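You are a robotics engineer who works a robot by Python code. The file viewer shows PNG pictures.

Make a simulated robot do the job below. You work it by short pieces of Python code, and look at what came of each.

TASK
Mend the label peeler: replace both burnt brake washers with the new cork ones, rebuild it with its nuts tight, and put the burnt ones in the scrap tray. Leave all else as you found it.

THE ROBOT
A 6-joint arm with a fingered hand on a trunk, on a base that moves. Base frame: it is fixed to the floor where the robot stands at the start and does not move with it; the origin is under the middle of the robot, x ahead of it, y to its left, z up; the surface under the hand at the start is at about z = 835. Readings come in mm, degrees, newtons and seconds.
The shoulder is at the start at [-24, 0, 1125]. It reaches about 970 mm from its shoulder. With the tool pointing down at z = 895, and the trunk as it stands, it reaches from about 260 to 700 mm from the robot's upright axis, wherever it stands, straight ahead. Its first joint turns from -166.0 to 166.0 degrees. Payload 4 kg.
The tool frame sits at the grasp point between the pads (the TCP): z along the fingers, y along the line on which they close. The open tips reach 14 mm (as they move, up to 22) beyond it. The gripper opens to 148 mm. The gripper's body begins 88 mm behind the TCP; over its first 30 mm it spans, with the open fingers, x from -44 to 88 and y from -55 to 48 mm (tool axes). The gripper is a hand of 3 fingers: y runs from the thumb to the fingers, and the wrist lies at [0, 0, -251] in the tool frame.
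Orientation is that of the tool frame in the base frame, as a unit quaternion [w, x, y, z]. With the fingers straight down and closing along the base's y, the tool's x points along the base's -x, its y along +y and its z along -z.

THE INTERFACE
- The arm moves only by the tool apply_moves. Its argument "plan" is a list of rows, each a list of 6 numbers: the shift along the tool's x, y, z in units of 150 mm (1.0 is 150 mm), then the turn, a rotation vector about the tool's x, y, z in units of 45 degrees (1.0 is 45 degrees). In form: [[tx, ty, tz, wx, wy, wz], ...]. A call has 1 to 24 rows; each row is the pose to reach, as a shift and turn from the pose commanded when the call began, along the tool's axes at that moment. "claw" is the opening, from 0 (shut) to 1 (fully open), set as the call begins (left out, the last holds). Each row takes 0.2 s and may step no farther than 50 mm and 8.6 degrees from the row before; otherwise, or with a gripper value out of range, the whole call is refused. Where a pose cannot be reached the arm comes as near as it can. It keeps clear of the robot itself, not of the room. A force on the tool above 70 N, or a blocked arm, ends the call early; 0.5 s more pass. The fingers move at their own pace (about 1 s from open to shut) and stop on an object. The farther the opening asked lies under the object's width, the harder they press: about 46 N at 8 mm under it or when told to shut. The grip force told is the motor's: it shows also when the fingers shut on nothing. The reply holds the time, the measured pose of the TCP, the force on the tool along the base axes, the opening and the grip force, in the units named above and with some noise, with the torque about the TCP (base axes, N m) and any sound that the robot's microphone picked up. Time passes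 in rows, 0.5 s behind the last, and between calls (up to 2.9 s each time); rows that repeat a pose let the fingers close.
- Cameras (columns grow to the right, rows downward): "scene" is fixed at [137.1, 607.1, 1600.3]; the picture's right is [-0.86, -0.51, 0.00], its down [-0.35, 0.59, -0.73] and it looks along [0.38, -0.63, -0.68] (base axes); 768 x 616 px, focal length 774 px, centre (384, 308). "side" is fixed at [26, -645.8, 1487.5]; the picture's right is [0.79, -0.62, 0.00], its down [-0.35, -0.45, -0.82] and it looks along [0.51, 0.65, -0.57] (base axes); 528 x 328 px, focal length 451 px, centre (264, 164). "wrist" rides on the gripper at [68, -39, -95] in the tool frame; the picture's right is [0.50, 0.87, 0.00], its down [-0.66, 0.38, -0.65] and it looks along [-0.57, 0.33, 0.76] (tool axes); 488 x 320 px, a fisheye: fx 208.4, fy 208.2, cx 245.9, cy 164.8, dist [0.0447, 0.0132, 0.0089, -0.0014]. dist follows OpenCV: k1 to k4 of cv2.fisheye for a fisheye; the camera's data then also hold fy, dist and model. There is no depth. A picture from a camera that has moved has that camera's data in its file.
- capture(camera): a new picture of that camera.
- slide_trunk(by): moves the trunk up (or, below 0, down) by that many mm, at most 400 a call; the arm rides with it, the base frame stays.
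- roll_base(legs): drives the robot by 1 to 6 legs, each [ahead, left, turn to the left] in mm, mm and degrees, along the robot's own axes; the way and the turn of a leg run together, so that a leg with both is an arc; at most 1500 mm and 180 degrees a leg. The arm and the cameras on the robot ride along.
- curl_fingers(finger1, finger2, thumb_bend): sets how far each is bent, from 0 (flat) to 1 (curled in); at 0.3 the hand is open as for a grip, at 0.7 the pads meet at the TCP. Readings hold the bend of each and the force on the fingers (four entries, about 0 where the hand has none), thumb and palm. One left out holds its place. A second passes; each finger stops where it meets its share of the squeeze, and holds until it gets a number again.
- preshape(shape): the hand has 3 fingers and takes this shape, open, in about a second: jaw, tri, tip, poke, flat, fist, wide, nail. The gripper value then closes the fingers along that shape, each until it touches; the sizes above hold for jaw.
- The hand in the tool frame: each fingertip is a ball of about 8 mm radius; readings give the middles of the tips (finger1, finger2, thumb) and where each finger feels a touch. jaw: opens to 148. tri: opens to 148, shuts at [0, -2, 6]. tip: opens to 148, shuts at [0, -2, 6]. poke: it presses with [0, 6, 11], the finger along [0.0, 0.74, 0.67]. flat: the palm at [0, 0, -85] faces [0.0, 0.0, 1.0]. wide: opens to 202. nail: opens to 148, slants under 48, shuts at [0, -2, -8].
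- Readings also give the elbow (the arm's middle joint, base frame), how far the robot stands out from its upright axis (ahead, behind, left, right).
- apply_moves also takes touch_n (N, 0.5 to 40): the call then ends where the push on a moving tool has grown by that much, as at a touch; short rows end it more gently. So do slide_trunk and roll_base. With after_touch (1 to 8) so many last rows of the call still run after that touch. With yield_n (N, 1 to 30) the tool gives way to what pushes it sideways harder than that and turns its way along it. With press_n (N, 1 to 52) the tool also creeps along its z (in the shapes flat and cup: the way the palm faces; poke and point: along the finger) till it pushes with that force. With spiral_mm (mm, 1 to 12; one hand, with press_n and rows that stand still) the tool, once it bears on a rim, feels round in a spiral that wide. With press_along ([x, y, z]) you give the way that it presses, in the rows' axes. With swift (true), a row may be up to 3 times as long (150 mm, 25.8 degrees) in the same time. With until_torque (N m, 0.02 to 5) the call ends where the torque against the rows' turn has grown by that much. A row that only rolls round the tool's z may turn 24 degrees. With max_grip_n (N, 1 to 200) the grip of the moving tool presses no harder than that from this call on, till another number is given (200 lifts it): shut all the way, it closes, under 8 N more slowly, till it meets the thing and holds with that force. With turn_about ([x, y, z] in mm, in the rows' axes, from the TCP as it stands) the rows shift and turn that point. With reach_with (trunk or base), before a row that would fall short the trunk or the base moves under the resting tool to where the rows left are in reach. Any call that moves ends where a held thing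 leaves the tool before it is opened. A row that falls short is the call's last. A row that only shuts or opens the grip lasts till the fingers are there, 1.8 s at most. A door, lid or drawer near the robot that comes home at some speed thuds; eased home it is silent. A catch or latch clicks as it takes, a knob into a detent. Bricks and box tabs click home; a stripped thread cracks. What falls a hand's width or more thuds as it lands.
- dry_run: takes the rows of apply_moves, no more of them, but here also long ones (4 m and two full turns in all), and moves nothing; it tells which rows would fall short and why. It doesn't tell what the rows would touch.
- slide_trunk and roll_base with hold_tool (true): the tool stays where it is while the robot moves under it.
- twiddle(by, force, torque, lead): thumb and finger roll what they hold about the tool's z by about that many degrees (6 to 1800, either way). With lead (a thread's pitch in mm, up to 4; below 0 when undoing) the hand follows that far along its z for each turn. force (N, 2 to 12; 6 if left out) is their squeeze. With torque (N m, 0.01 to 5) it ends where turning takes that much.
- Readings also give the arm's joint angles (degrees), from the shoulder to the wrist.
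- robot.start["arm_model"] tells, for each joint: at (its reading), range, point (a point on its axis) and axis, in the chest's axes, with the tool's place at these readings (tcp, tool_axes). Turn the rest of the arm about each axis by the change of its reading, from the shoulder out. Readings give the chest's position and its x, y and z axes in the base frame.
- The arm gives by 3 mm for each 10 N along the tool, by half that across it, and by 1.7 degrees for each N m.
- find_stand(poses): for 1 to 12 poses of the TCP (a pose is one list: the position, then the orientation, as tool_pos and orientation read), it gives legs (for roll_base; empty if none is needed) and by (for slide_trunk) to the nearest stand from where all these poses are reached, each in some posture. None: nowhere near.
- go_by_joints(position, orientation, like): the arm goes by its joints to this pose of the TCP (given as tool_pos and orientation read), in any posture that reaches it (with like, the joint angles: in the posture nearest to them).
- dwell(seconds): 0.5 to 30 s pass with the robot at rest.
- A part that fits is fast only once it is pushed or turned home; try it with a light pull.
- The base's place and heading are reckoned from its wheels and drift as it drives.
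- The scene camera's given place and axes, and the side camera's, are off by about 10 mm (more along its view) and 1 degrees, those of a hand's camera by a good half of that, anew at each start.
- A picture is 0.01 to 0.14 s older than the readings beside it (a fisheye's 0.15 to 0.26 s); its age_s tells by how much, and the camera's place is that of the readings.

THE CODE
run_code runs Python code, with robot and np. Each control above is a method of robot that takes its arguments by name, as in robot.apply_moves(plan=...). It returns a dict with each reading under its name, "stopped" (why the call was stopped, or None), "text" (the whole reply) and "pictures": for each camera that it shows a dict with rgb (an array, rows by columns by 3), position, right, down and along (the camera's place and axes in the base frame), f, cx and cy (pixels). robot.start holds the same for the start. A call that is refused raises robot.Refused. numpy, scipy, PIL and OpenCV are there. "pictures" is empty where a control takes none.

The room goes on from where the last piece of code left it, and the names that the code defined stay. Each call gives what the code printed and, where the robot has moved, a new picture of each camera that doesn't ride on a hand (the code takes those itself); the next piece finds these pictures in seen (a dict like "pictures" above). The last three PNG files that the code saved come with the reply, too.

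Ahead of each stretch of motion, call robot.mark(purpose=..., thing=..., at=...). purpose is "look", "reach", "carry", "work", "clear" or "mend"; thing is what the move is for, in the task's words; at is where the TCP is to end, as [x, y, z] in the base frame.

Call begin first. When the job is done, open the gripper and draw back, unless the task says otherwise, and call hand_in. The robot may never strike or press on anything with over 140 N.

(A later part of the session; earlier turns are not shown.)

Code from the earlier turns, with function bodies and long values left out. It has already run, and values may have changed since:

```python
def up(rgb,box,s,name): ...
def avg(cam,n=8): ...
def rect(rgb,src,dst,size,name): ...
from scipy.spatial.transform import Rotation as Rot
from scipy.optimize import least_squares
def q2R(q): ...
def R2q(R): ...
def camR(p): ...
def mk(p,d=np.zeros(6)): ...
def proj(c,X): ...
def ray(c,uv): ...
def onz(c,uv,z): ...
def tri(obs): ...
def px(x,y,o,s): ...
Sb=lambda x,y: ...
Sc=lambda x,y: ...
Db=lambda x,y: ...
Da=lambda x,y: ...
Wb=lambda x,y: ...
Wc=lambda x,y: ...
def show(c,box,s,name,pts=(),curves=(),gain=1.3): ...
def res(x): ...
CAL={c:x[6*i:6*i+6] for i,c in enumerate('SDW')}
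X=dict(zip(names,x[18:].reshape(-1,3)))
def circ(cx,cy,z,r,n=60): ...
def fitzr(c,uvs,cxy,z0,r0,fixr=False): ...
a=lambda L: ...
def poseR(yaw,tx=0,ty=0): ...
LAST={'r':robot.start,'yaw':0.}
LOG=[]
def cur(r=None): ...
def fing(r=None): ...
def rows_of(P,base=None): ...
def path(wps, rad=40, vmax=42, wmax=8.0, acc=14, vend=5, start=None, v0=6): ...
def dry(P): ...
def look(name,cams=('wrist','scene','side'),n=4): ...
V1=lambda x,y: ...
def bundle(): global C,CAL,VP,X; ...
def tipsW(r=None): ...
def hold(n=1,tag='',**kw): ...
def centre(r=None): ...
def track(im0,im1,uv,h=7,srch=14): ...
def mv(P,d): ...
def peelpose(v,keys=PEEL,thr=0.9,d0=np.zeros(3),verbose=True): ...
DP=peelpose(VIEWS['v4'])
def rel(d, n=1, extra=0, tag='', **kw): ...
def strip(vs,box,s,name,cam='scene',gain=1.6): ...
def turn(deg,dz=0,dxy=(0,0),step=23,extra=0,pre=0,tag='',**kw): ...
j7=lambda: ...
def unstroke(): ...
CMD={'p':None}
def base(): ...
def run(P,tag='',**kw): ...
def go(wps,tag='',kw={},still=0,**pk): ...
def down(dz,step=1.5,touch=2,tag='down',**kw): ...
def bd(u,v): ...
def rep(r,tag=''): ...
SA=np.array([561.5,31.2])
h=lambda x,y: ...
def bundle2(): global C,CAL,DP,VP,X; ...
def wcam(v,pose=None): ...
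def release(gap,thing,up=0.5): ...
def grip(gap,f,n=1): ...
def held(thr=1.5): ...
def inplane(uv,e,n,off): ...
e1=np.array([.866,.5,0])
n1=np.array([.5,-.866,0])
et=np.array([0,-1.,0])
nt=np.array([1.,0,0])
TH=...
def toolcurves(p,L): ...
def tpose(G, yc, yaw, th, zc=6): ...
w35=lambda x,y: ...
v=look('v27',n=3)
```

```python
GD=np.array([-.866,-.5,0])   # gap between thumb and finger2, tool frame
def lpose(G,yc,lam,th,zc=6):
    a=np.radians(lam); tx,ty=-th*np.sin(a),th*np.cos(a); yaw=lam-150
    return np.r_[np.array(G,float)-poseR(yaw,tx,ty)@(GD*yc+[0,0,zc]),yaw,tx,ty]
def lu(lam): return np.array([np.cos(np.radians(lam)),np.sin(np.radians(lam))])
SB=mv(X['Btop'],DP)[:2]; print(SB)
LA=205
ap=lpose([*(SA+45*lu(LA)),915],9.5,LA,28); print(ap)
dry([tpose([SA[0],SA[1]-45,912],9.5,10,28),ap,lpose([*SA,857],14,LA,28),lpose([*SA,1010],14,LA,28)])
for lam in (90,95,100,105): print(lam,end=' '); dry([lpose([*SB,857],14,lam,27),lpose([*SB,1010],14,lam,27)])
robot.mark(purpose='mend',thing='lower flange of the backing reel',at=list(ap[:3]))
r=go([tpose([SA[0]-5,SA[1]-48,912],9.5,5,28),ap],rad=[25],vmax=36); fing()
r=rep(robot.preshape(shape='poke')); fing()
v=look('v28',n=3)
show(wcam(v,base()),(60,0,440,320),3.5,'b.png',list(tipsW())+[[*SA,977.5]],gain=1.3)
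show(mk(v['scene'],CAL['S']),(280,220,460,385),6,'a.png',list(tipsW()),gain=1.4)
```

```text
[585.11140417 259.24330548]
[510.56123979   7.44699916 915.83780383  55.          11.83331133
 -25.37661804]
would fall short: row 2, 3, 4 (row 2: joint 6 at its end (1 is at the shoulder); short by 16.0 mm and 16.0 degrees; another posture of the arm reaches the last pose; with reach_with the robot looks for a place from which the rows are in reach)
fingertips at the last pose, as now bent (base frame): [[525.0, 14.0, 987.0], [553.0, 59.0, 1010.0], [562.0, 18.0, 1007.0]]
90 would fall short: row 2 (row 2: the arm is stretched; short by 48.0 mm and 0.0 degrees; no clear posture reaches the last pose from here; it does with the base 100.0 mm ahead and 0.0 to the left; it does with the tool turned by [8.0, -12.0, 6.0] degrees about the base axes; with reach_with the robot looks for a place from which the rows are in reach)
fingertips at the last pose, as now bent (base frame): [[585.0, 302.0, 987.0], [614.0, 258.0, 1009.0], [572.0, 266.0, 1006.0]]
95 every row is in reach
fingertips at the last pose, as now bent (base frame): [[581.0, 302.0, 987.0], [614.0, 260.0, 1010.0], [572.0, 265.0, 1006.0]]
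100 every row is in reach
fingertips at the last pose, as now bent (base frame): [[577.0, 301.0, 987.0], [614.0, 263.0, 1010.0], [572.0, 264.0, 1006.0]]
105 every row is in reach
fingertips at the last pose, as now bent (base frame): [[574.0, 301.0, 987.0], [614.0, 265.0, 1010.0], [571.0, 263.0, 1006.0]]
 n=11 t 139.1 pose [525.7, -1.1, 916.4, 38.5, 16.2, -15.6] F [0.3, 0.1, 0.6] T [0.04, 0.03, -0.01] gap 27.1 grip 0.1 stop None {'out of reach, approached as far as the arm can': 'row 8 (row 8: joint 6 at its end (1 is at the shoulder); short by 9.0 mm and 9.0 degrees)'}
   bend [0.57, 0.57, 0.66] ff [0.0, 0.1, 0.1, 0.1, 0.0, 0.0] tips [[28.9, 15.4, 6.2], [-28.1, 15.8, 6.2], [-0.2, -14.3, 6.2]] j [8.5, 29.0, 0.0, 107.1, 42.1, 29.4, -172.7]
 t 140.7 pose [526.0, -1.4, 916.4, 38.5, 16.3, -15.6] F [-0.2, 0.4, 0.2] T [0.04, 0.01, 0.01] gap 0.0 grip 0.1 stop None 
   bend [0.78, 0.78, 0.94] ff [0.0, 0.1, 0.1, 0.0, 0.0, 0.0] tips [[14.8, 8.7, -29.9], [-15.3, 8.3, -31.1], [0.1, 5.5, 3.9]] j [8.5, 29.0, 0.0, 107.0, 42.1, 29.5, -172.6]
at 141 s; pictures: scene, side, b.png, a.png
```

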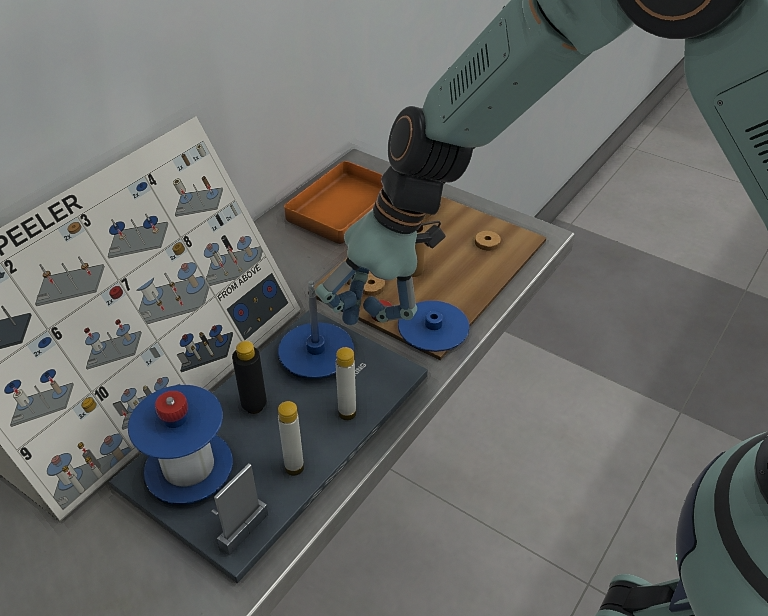

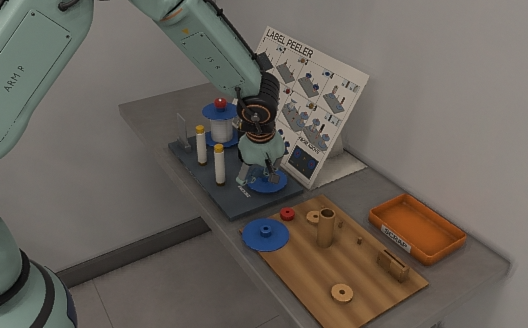

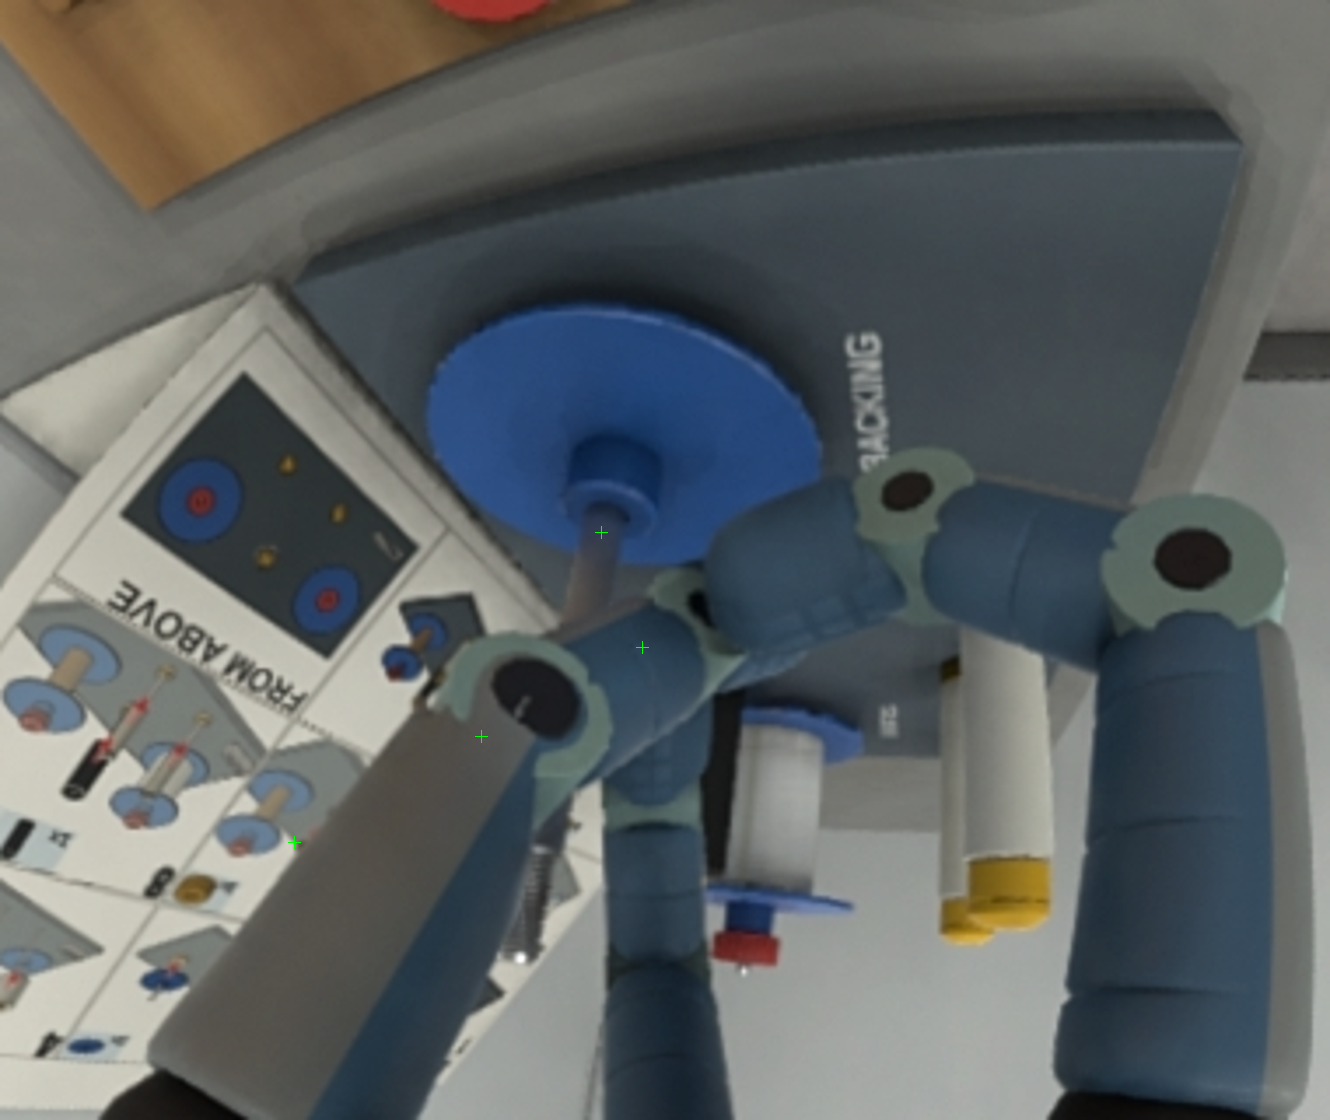

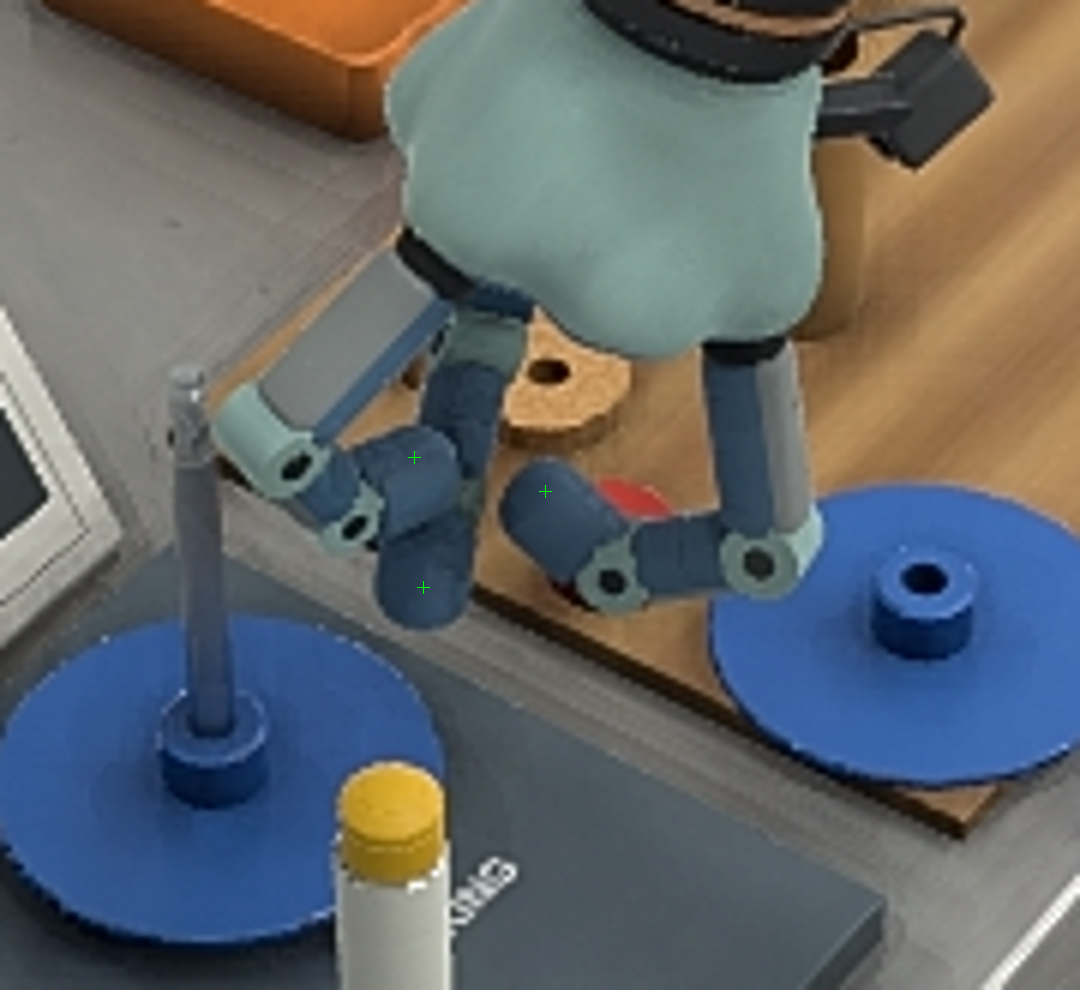

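```python
print('folded f1',inplane(w35(1192,559),e1,n1,9),inplane(w35(907,491),e1,n1,8))
AM=robot.start['arm_model']
def fk(q,r=None):
    r=r or robot.start; p=np.array(AM['tcp'],float); R=np.array(AM['tool_axes'],float).T
    for j in (6,5,4,3,1,0):
        Rj=Rot.from_rotvec(np.array(AM['axis'][j])*np.radians(q[j]-AM['at'][j])).as_matrix(); c=np.array(AM['point'][j]); p=Rj@(p-c)+c; R=Rj@R
    Rc=np.array(r['chest axes']).T; return np.array(r['chest position'])+Rc@p,Rc@R
def ik(P,q0=None):
    q=np.array(LAST['r']['joint angles'] if q0 is None else q0,float); idx=[0,1,3,4,5,6]; Rt=poseR(*P[3:])
    def f(x):
        qq=q.copy(); qq[idx]=x; p,R=fk(qq); return np.r_[p-P[:3],200*Rot.from_matrix(R.T@Rt).as_rotvec()]
    s=least_squares(f,q[idx]); q[idx]=s.x; return q,np.abs(s.fun).max()
def ikpath(wps,start=None,q0=None,**pk):
    P=path(wps,start=base() if start is None else start,**pk); Q=[]; q=q0
    for p in P:
        q,e=ik(p,q); Q.append(np.r_[q,e])
    return np.array(Q)
CMD['p']=None
print(ik(cur()),LAST['r']['joint angles'])
for lam in (180,185,190,195,200):
    Q=ikpath([lpose([*(SA+30*lu(lam)),905],9.5,lam,25),lpose([*SA,857],14,lam,25),lpose([*SA,1010],14,lam,25)],rad=1)
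    print(lam,'min',Q.min(0).round(0),'max',Q.max(0).round(0))
```

```text
folded f1 [ 60.5 -41.8] [ 38.  -13.6]
(array([   8.4626492 ,   29.20521386,    0.        ,  106.72946406,
         41.92666973,   29.67855734, -172.37024803]), np.float64(2.2737367544323206e-13)) [8.5, 29.0, 0.0, 107.0, 42.1, 29.5, -172.6]
180 min [  -4.   17.    0.  108.  -51.    3. -170.    0.] max [  7.  33.   0. 116.  41.  27. -66.   0.]
185 min [  -3.   17.    0.  108.    2.    2. -171.    0.] max [   7.   34.    0.  115.   42.   26. -124.    0.]
190 min [  -1.   17.    0.  109.   10.    4. -185.    0.] max [   7.   32.    0.  117.   57.   26. -137.    0.]
195 min [   0.   18.    0.  108.   16.    7. -198.    0.] max [   7.   33.    0.  116.   65.   26. -149.    0.]
200 min [   1.   18.    0.  108.   22.   10. -204.    0.] max [   8.   33.    0.  115.   64.   27. -160.    0.]
at 141 s; pictures: none, as the robot has not moved
```

```python
def lpose(G,yc,lam,th,zc=6,wrap=0):
    a=np.radians(lam); tx,ty=-th*np.sin(a),th*np.cos(a); yaw=lam-150-(360 if lam>220 else 0)
    return np.r_[np.array(G,float)-poseR(yaw,tx,ty)@(GD*yc+[0,0,zc]),yaw,tx,ty]
LA=262; THA=25
ap=lpose([*(SA+8*lu(LA)),897],9.5,LA,THA)
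W=[[540,-40,968,-20,8,0],[555,-45,965,-215,12,0],lpose([*(SA+45*lu(LA)),935],9.5,LA,THA),ap]
Q=ikpath(W,rad=[25,12,20],vmax=40,wmax=17); print(len(Q),Q.min(0).round(0),Q.max(0).round(0))
ok=Q[:,6].min()>-173.5 and Q[:,6].max()<168 and Q[:,5].min()>15 and Q[:,7].max()<0.5
if ok:
    r=rep(robot.curl_fingers(finger2=0.58,thumb_bend=0.58)); fing()
    robot.mark(purpose='reach',thing='lower flange of the backing reel',at=list(lpose([*SA,873],9.5,LA,THA)[:3]))
    r=go(W[:3],rad=[25,12],vmax=40,wmax=17,kw=dict(swift=True)); fing()
    v=look('v29',n=3)
    show(wcam(v,base()),(60,0,440,320),3.5,'b.png',list(tipsW())+[[*SA,977.5]],[circ(*SA,877,12,24),circ(*SA,863,50,48)],gain=1.3)
    show(mk(v['scene'],CAL['S']),(260,190,440,385),6,'a.png',list(tipsW()),gain=1.4)
```

```text
21 [   8.   29.    0.   83.   13.   31. -162.    0.] [ 12.  41.   0. 105.  37.  58. 125.   0.]
 t 142.0 pose [526.0, -1.4, 916.3, 38.5, 16.3, -15.6] F [0.3, 0.6, 0.0] T [-0.01, 0.02, 0.0] gap 35.8 grip 0.0 stop None {'mean force': [0.12, -0.29, 0.1]}
   bend [0.78, 0.81, 0.32] ff [0.0, 0.0, 0.1, 0.0, 0.0, 0.0] tips [[16.5, 8.6, -32.0], [-7.7, 5.2, -28.4], [0.6, -15.3, 9.6]] j [8.5, 29.1, 0.0, 107.0, 42.1, 29.5, -172.6]
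 n=20 t 146.5 pose [555.2, -25.6, 938.0, -248.0, 24.8, -3.1] F [-0.4, 0.6, 0.4] T [0.03, 0.02, 0.0] gap 53.9 grip 0.0 stop None 
   bend [0.78, 0.64, 0.33] ff [0.1, 0.0, 0.0, 0.0, 0.0, 0.1] tips [[16.5, 8.6, -32.0], [-20.7, 12.8, -1.3], [-0.3, -43.1, 8.6]] j [13.2, 38.1, 0.0, 84.9, 32.3, 56.9, 125.1]
at 147 s; pictures: scene, side, b.png, a.png
```

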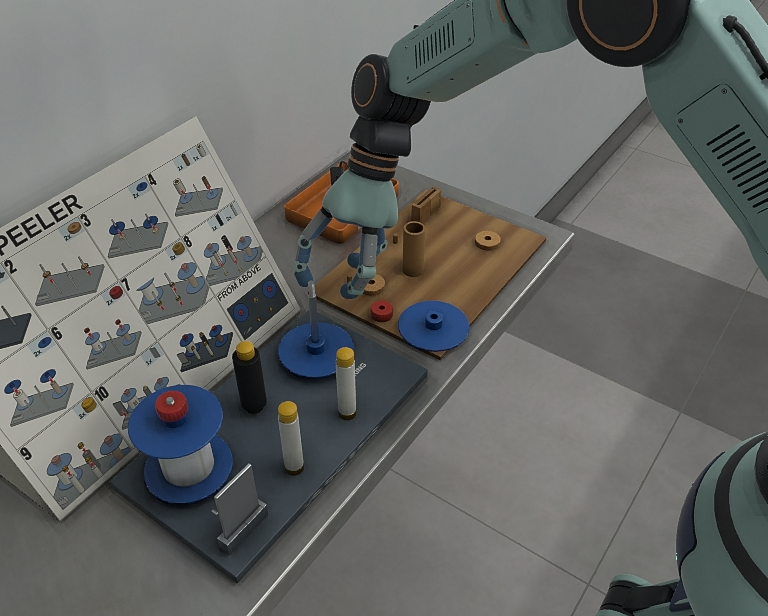

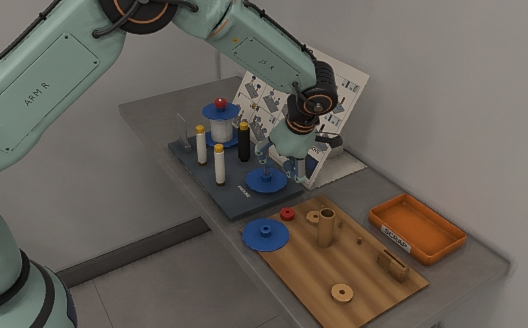

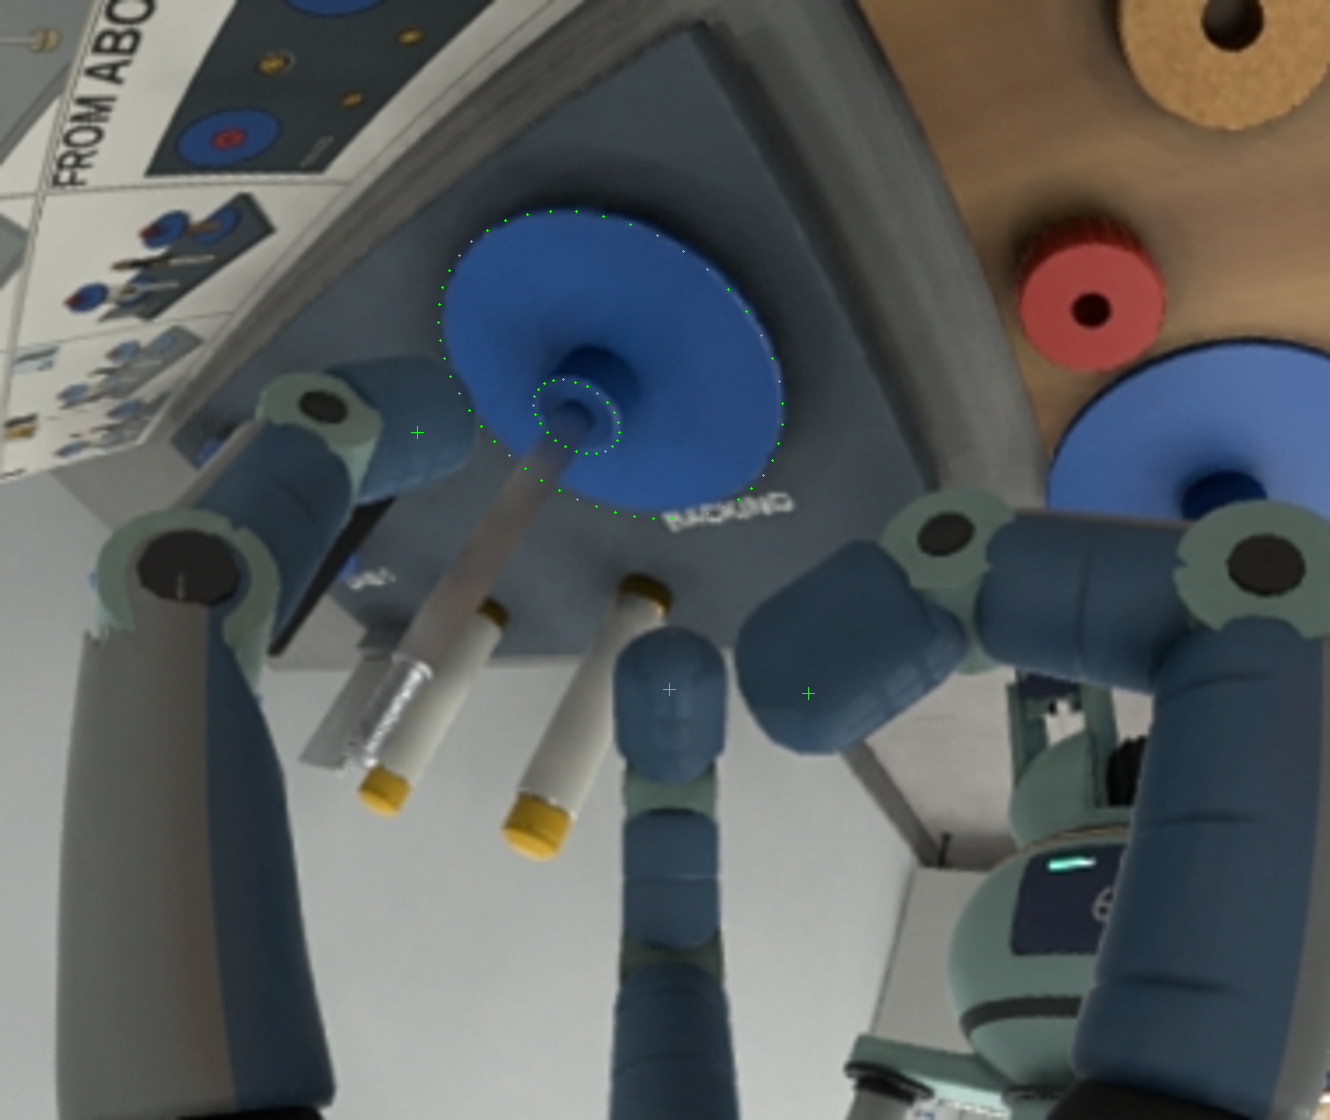

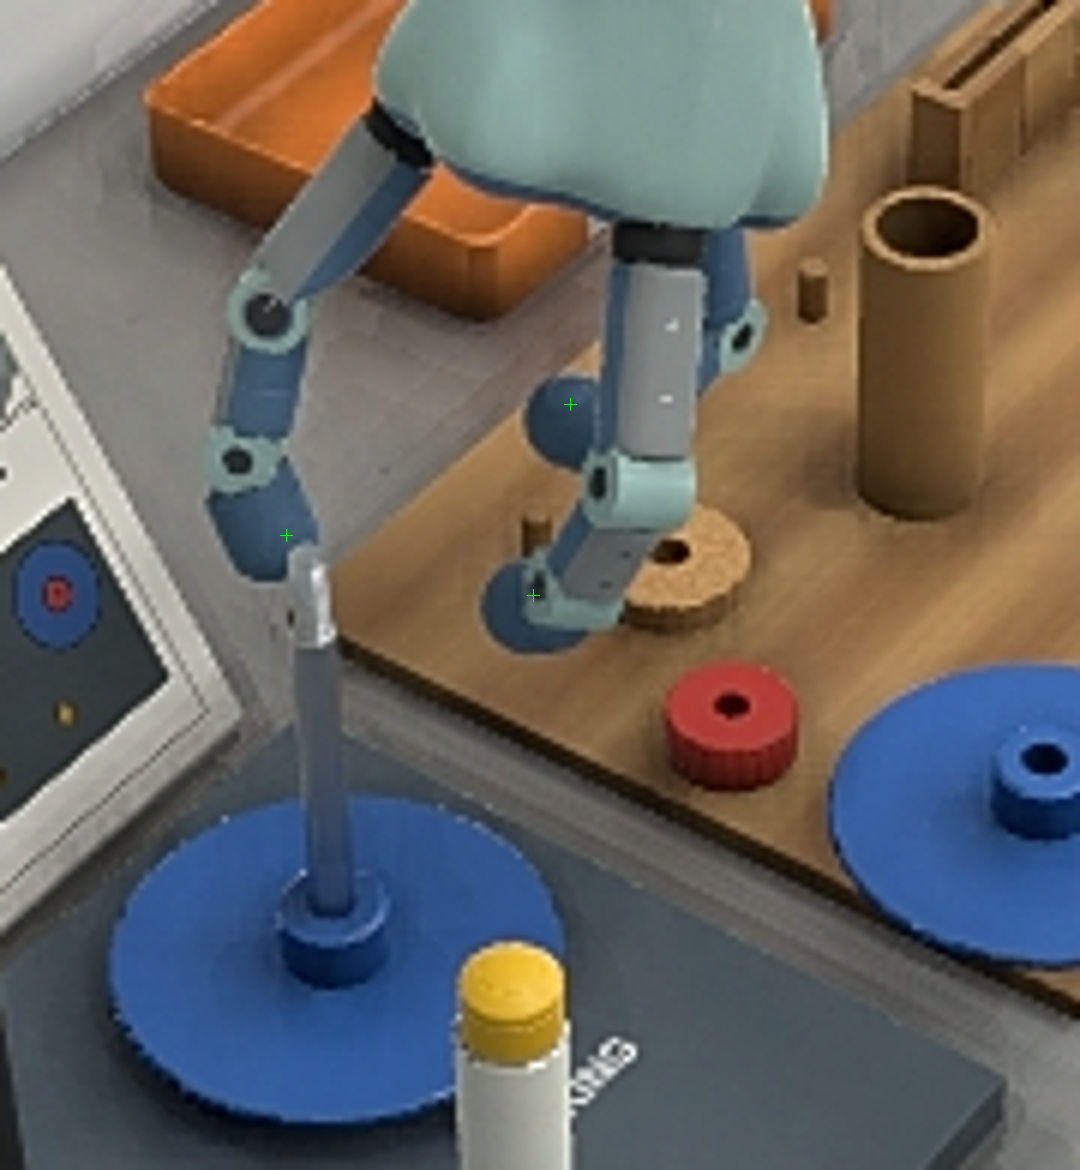

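```python
r=run([base()]*2,max_grip_n=30); fing()
```

```text
t 147.4 pose [555.1, -25.5, 938.1, -247.8, 24.8, -3.1] F [0.0, -0.1, 0.0] T [0.0, -0.02, 0.04] gap 45.0 grip 0.1 stop None {'mean force': [-0.16, -0.23, 0.16]}
   bend [0.78, 0.57, 0.35] ff [0.0, 0.0, 0.0, 0.0, 0.1, 0.1] tips [[16.5, 8.6, -32.0], [-27.0, 15.6, 6.1], [-0.2, -34.5, 6.2]] j [13.2, 38.1, 0.0, 84.9, 32.3, 56.9, 125.0]
at 147 s; pictures: scene, side
```

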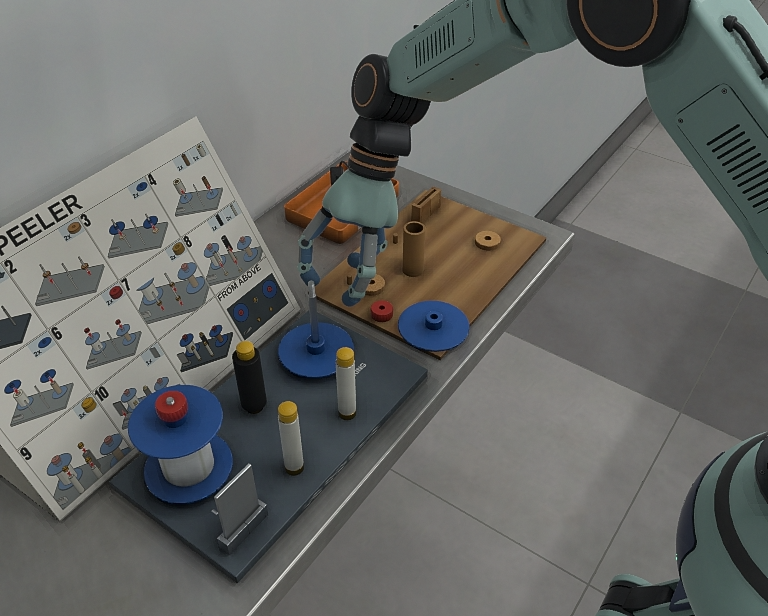

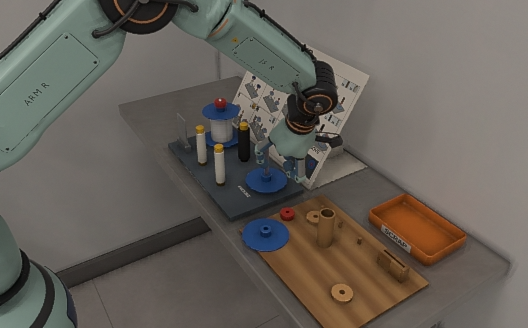

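```python
def pair(r=None):
    r=r or LAST['r']; t=np.array(r['fingertips']); T=tipsW(r); m=(t[1]+t[2])/2
    print('   pair: r2 %.1f rt %.1f span %.1f yc %.1f side %.1f z %.1f %.1f'%(np.hypot(*t[1][:2]),np.hypot(*t[2][:2]),np.linalg.norm(t[1]-t[2]),m@GD,m@np.array([-.5,.866,0]),t[1][2],t[2][2]),'mid',T[1:].mean(0).round(1),'dz',round(T[1,2]-T[2,2],1),'ff',r['finger forces'],'touch',r.get('touch'))
r=rep(robot.curl_fingers(finger2=0.605,thumb_bend=0.605)); pair()
r=go([lpose([*(SA+6*lu(LA)),912],9.5,LA,THA),lpose([*SA,890],9.5,LA,THA)],rad=[14],vmax=20,acc=8,vend=4); pair(); fing()
v=look('v30',n=3)
print('folded',inplane(w35(1266,564),e1,n1,9),inplane(w35(946,534),e1,n1,8))
show(wcam(v,base()),(100,40,400,320),4.5,'b.png',list(tipsW())+[[*SA,977.5]],[circ(*SA,877,12,24),circ(*SA,863,50,48)],gain=1.3)
show(mk(v['scene'],CAL['S']),(270,220,410,385),7,'a.png',list(tipsW()),gain=1.4)
```

```text
t 148.7 pose [555.1, -25.5, 938.1, -247.8, 24.8, -3.1] F [0.9, -0.4, 0.1] T [0.01, 0.01, -0.02] gap 27.1 grip 0.0 stop None {'mean force': [0.11, 0.13, -0.07]}
   pair: r2 27.9 rt 18.1 span 40.9 yc 11.5 side 4.4 z 5.0 -3.2 mid [552.2 -14.2 942.1] dz -5.5 ff [0.0, 0.0, 0.0, 0.1, 0.0, 0.0] touch None
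 n=6 t 150.3 pose [561.6, 20.2, 892.1, -248.1, 24.7, -3.2] F [0.1, 0.1, -0.7] T [0.0, 0.0, -0.02] gap 28.3 grip 0.0 stop None 
   pair: r2 27.9 rt 18.0 span 40.6 yc 11.4 side 4.4 z 5.0 -1.9 mid [558.8  31.7 895.5] dz -4.2 ff [0.0, 0.0, 0.1, 0.0, 0.1, 0.0] touch None
   bend [0.78, 0.6, 0.62] ff [0.0, 0.0, 0.1, 0.0, 0.1, 0.0] tips [[16.5, 8.6, -32.0], [-23.9, 14.3, 5.0], [-0.3, -18.0, -1.9]] j [8.5, 42.0, 0.0, 86.0, 34.8, 50.5, 125.8]
folded [ 66.2 -45.9] [ 39.9 -23.7]
at 150 s; pictures: scene, side, b.png, a.png
```

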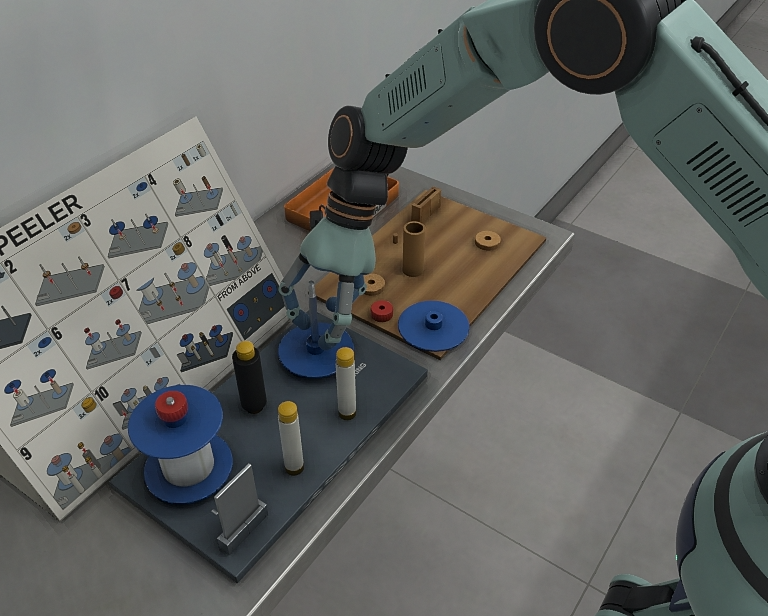

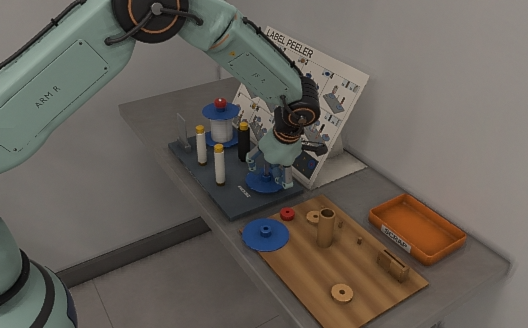

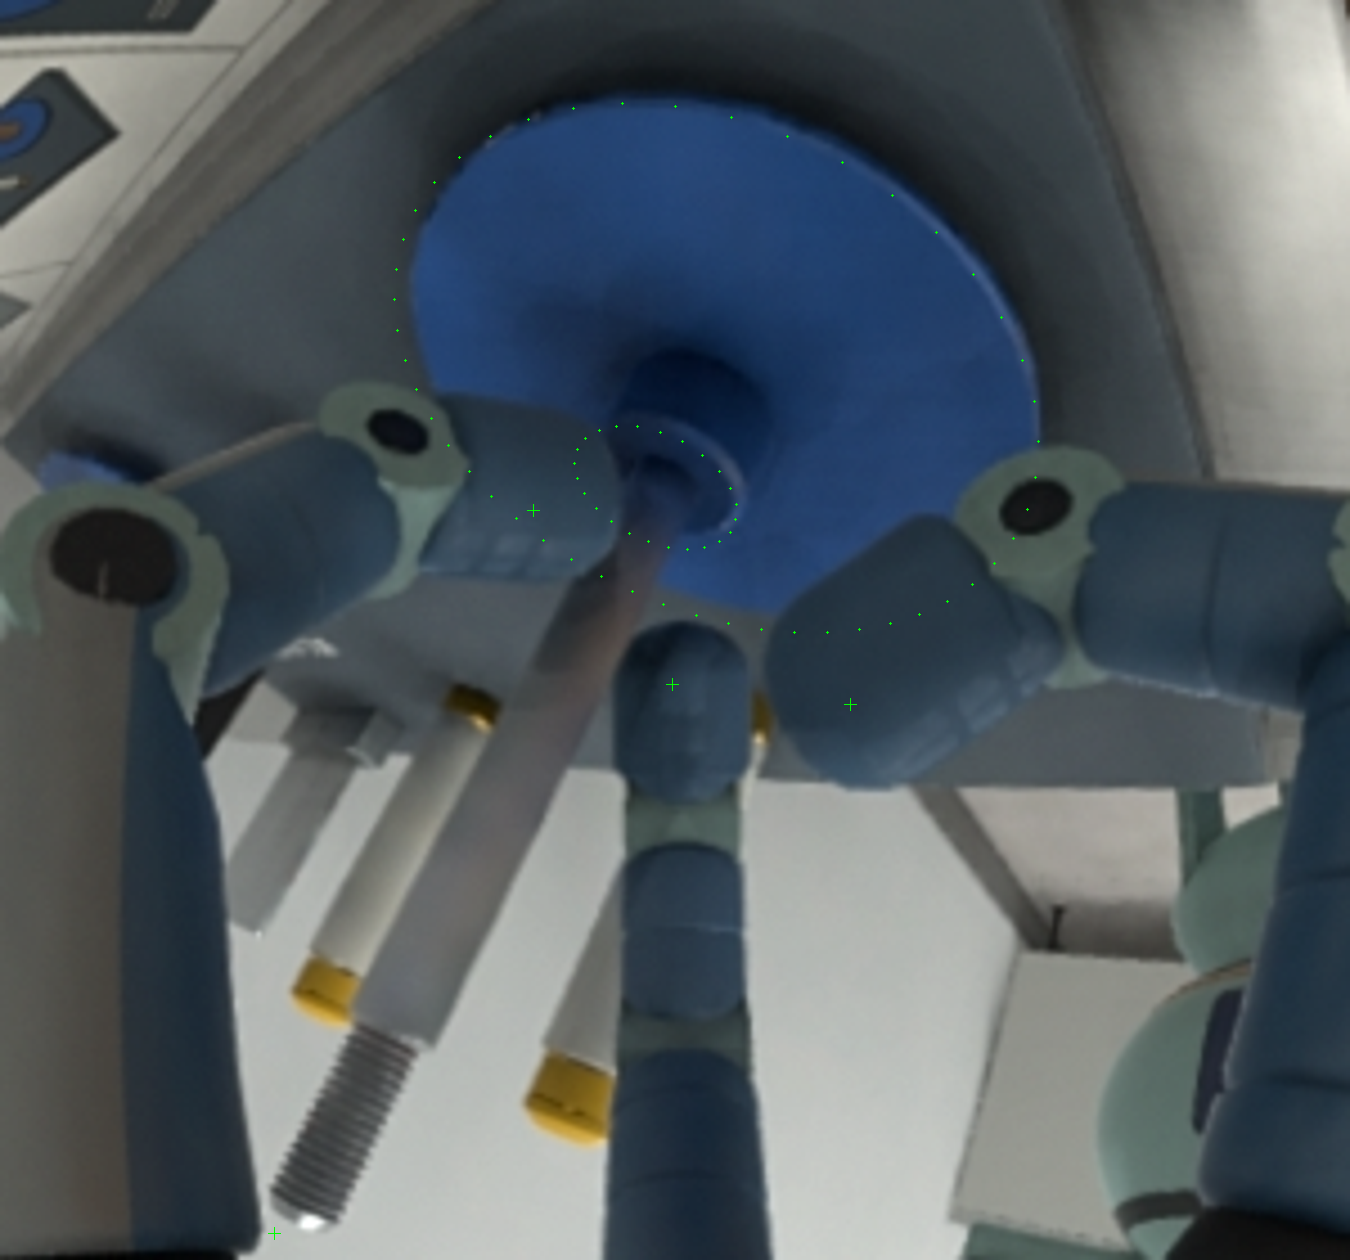

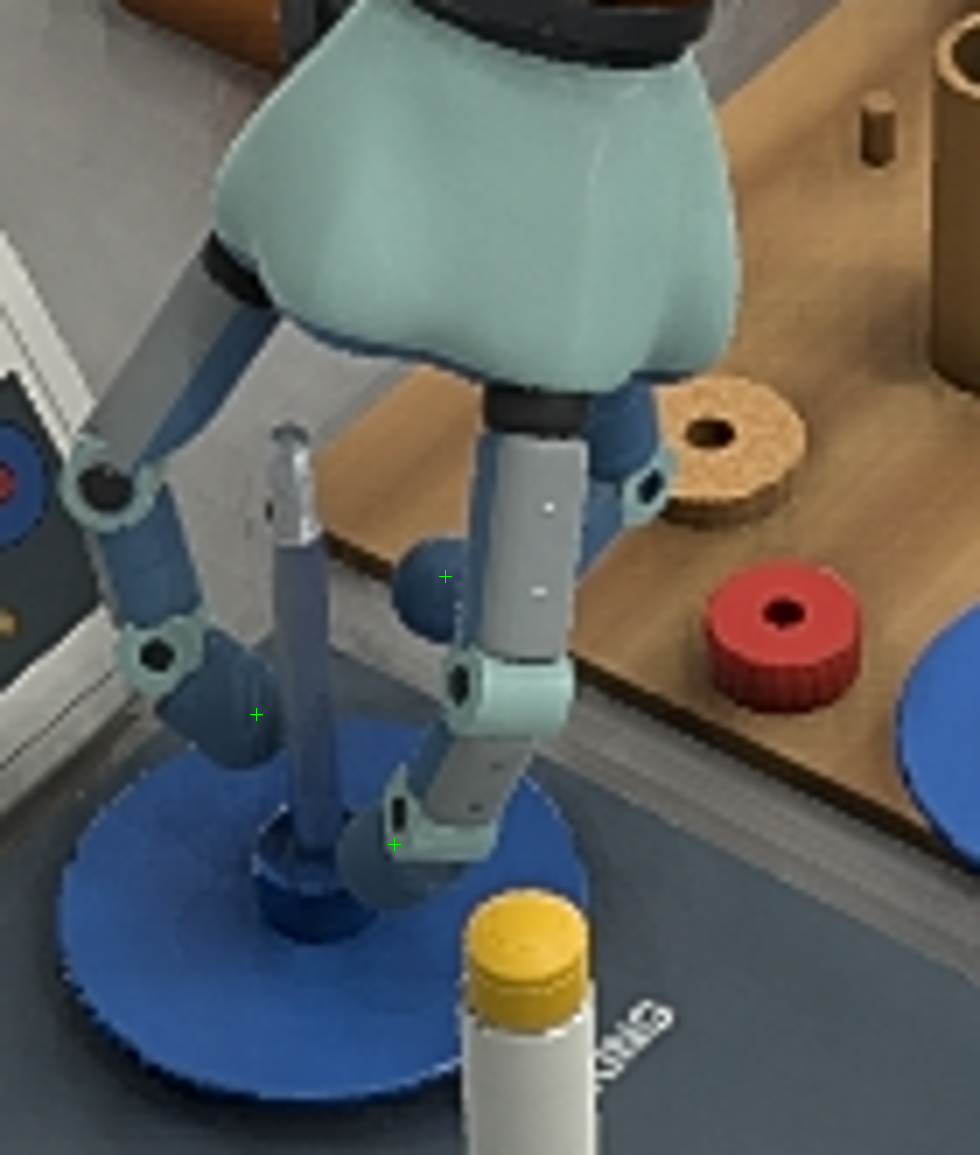

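```python
r=rep(robot.dwell(seconds=1.0)); pair(); fing()
w45=lambda x,y:(100+x/4.5,40+y/4.5)
def tq(m,d,tip):
    B=np.array([38.4,-87]); ang=lambda v:np.degrees(np.arctan2(-v[0],v[1])); a1,a2,a3=ang(m-B),ang(d-m),ang(np.array(tip)-d)
    return np.round([a1,a2-a1,a3-a2]),np.linalg.norm(np.array(tip)-d).round(1)
for n,mm,dd,tip in (('v30',w45(112,555),w45(398,431),(18,-1.9)),('v29',w35(188,566),w35(323,406),(43.1,8.6)),('v28',w35(537,697),w35(700,603),(-5.5,3.9)),('v27',(120+108/4.5,40+575/4.5),(120+418/4.5,40+496/4.5),(15.4,5.2)),('v26',w35(343,601),w35(555,521),(2.9,-6)),('v25',w35(436,640),w35(653,587),(-12.3,-11)),('v0',*TH['148'],(81.4,5.9))):
    m,d=inplane(mm,et,nt,10),inplane(dd,et,nt,9); print(n,m,d,tq(m,d,tip))
print([(l['clock'],l['bend'][2],l['fingertips'][2][1:]) for l in LOG if l['shape']!='poke'][:60])
```

```text
t 151.3 pose [561.4, 19.9, 892.3, -248.1, 24.7, -3.2] F [0.2, 1.1, 0.5] T [0.02, 0.02, 0.02] gap 28.3 grip 0.1 stop None {'mean force': [-0.15, -0.14, -0.21]}
   pair: r2 27.9 rt 18.0 span 40.6 yc 11.4 side 4.4 z 5.0 -1.9 mid [558.6  31.4 895.7] dz -4.2 ff [0.0, 0.1, 0.1, 0.0, 0.0, 0.1] touch None
   bend [0.78, 0.6, 0.62] ff [0.0, 0.1, 0.1, 0.0, 0.0, 0.1] tips [[16.5, 8.6, -32.0], [-23.9, 14.3, 5.0], [-0.3, -18.0, -1.9]] j [8.5, 42.0, 0.0, 86.1, 34.8, 50.5, 125.8]
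v30 [ 53.9 -40.6] [ 37.6 -11.2] (array([-18.,  47.,  36.]), np.float64(21.7))
v29 [ 57.4 -41.8] [56.1 -8.5] (array([-23.,  25.,  35.]), np.float64(21.5))
v28 [ 22.  -40.8] [  1.  -14.8] (array([ 20.,  19., -20.]), np.float64(19.8))
v27 [ 47.6 -39.1] [ 25.3 -13.7] (array([-11.,  52., -14.]), np.float64(21.3))
v26 [ 42.8 -38.4] [ 22.9 -11. ] (array([-5., 41., 40.]), np.float64(20.6))
v25 [ 33.1 -38.6] [  8.3 -15.6] (array([ 6., 41., 30.]), np.float64(21.1))
v0 [ 66.1 -46.8] [ 78.3 -15.7] (array([-35.,  13.,  13.]), np.float64(21.8))
[(4.5, 0.53, [-39.6, 6.1]), (7.8, 0.53, [-39.6, 6.1]), (9.2, 0.53, [-39.6, 6.1]), (11.7, 0.65, [-12.6, 3.3]), (12.2, 0.69, [-3.7, -0.5]), (14.1, 0.53, [-39.0, 6.3]), (15.0, 0.33, [-80.4, 6.0]), (16.4, 0.44, [-53.9, 6.0]), (18.5, 0.63, [-19.4, 5.7]), (19.4, 0.63, [-19.0, 5.1]), (20.7, 0.63, [-19.6, 5.9]), (22.7, 0.64, [-18.7, 5.3]), (23.2, 0.64, [-18.7, 5.3]), (23.8, 0.64, [-18.0, 6.2]), (24.4, 0.64, [-18.1, 4.9]), (25.1, 0.64, [-17.2, 5.3]), (27.0, 0.64, [-17.9, 5.9]), (30.3, 0.64, [-16.4, 5.7]), (70.4, 0.62, [-22.4, 5.5]), (72.4, 0.61, [-23.5, 5.7]), (73.9, 0.62, [-20.7, 5.5]), (77.6, 0.62, [-20.7, 5.5]), (81.9, 0.61, [-23.8, 6.3]), (82.7, 0.62, [-20.3, 5.7]), (86.4, 0.62, [-20.3, 5.7]), (91.5, 0.6, [-25.6, 4.8]), (92.6, 0.63, [-20.9, 6.1]), (96.3, 0.63, [-20.9, 6.1]), (100.0, 0.63, [-20.5, 6.8]), (101.6, 0.63, [-20.6, 6.4]), (102.8, 0.59, [-29.2, 5.8]), (105.2, 0.59, [-29.2, 5.8]), (107.9, 0.62, [-22.7, 5.9]), (109.4, 0.66, [-13.9, 4.9]), (111.2, 0.66, [-13.1, 4.9]), (113.7, 0.66, [-14.5, 5.4]), (115.6, 0.66, [-14.5, 5.4]), (116.9, 0.58, [-31.0, 6.4]), (119.7, 0.58, [-31.0, 6.4]), (120.5, 0.63, [-20.9, 6.0]), (124.3, 0.63, [-20.2, 5.7]), (126.1, 0.63, [-20.2, 5.7]), (127.2, 0.57, [-32.8, 6.2]), (129.5, 0.57, [-32.8, 6.2]), (130.7, 0.65, [-6.9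, -3.8]), (131.7, 0.83, [11.5, -16.5]), (133.0, 1.0, [27.8, -33.8]), (134.3, 0.85, [12.3, -11.0]), (135.0, 0.74, [4.3, -9.9]), (135.8, 0.69, [-2.9, -6.0]), (137.1, 0.66, [-15.4, 5.2]), (139.1, 0.66, [-14.3, 6.2]), (142.0, 0.32, [-15.3, 9.6]), (146.5, 0.33, [-43.1, 8.6]), (147.4, 0.35, [-34.5, 6.2]), (148.7, 0.62, [-18.1, -3.2]), (150.3, 0.62, [-18.0, -1.9]), (151.3, 0.62, [-18.0, -1.9])]
at 151 s; pictures: scene, side
```

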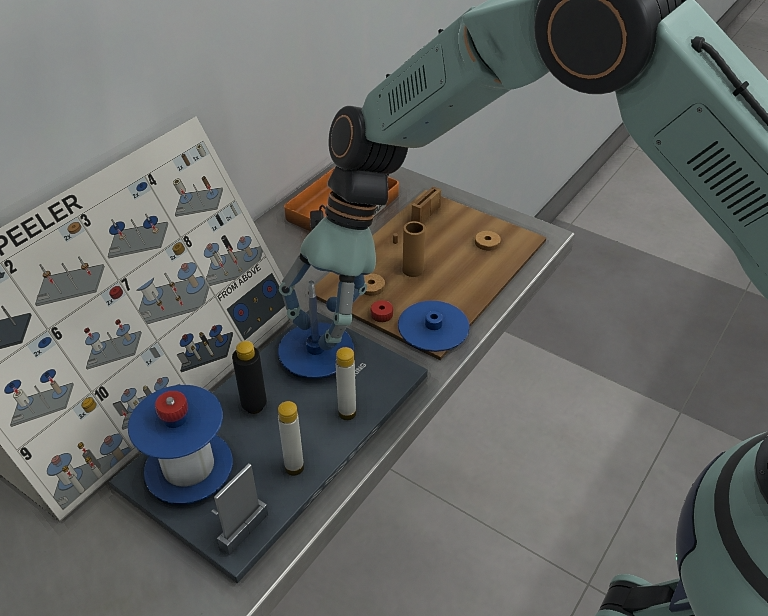

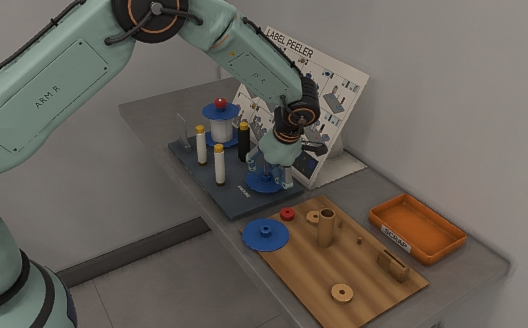

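```python
r=run([base()]*3,max_grip_n=12); pair(); fing()
```

```text
t 152.4 pose [561.4, 19.9, 892.3, -248.1, 24.7, -3.2] F [0.1, 0.0, 0.7] T [-0.01, 0.03, -0.02] gap 25.7 grip 0.0 stop None {'mean force': [0.02, -0.2, -0.05]}
   pair: r2 27.9 rt 16.0 span 39.9 yc 10.8 side 5.2 z 5.0 -5.3 mid [557.6  30.2 897. ] dz -6.8 ff [0.1, 0.0, 0.1, 0.0, 0.0, 0.1] touch None
   bend [0.78, 0.6, 0.61] ff [0.1, 0.0, 0.1, 0.0, 0.0, 0.1] tips [[16.5, 8.6, -32.0], [-23.9, 14.3, 5.0], [0.0, -16.0, -5.3]] j [8.5, 42.0, 0.0, 86.1, 34.8, 50.5, 125.8]
at 152 s; pictures: scene, side
```

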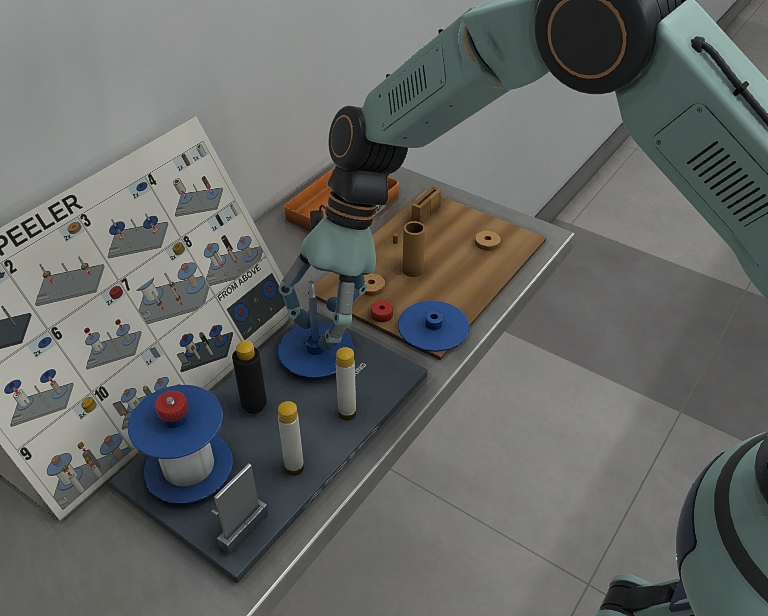

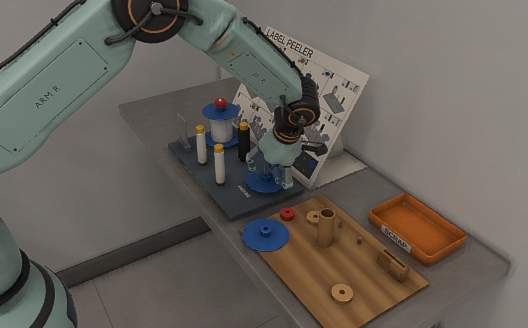

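```python
r=rep(robot.curl_fingers(thumb_bend=0.56)); pair(); fing()
r=rep(robot.dwell(seconds=0.6)); pair(); fing()
v=look('v31',n=2)
show(wcam(v,base()),(100,40,400,320),4.5,'b.png',list(tipsW())+[[*SA,977.5]],gain=1.3)
```

```text
t 153.3 pose [561.4, 19.9, 892.3, -248.1, 24.7, -3.2] F [-0.6, 0.4, -0.6] T [0.02, 0.01, 0.02] gap 29.3 grip 0.1 stop None {'mean force': [0.06, -0.14, -0.04]}
   pair: r2 27.9 rt 21.8 span 44.9 yc 12.0 side 2.6 z 5.0 -5.7 mid [560.4  30.9 897.7] dz -8.1 ff [0.0, 0.0, 0.0, 0.0, 0.0, 0.0] touch None
   bend [0.78, 0.6, 0.57] ff [0.0, 0.0, 0.0, 0.0, 0.0, 0.0] tips [[16.5, 8.6, -32.0], [-23.9, 14.3, 5.0], [0.6, -21.8, -5.7]] j [8.5, 42.0, 0.0, 86.1, 34.8, 50.5, 125.8]
 t 153.9 pose [561.4, 19.9, 892.3, -248.1, 24.7, -3.2] F [0.1, 0.4, -0.6] T [-0.02, -0.05, -0.02] gap 29.2 grip 0.1 stop None {'mean force': [-0.24, 0.12, 0.24]}
   pair: r2 27.9 rt 21.8 span 44.9 yc 12.0 side 2.6 z 5.0 -5.7 mid [560.4  30.9 897.7] dz -8.1 ff [0.1, 0.0, 0.0, 0.0, 0.1, 0.0] touch None
   bend [0.78, 0.6, 0.57] ff [0.1, 0.0, 0.0, 0.0, 0.1, 0.0] tips [[16.5, 8.6, -32.0], [-23.9, 14.3, 5.0], [0.6, -21.8, -5.7]] j [8.5, 42.0, 0.0, 86.1, 34.8, 50.5, 125.8]
at 154 s; pictures: scene, side, b.png
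```

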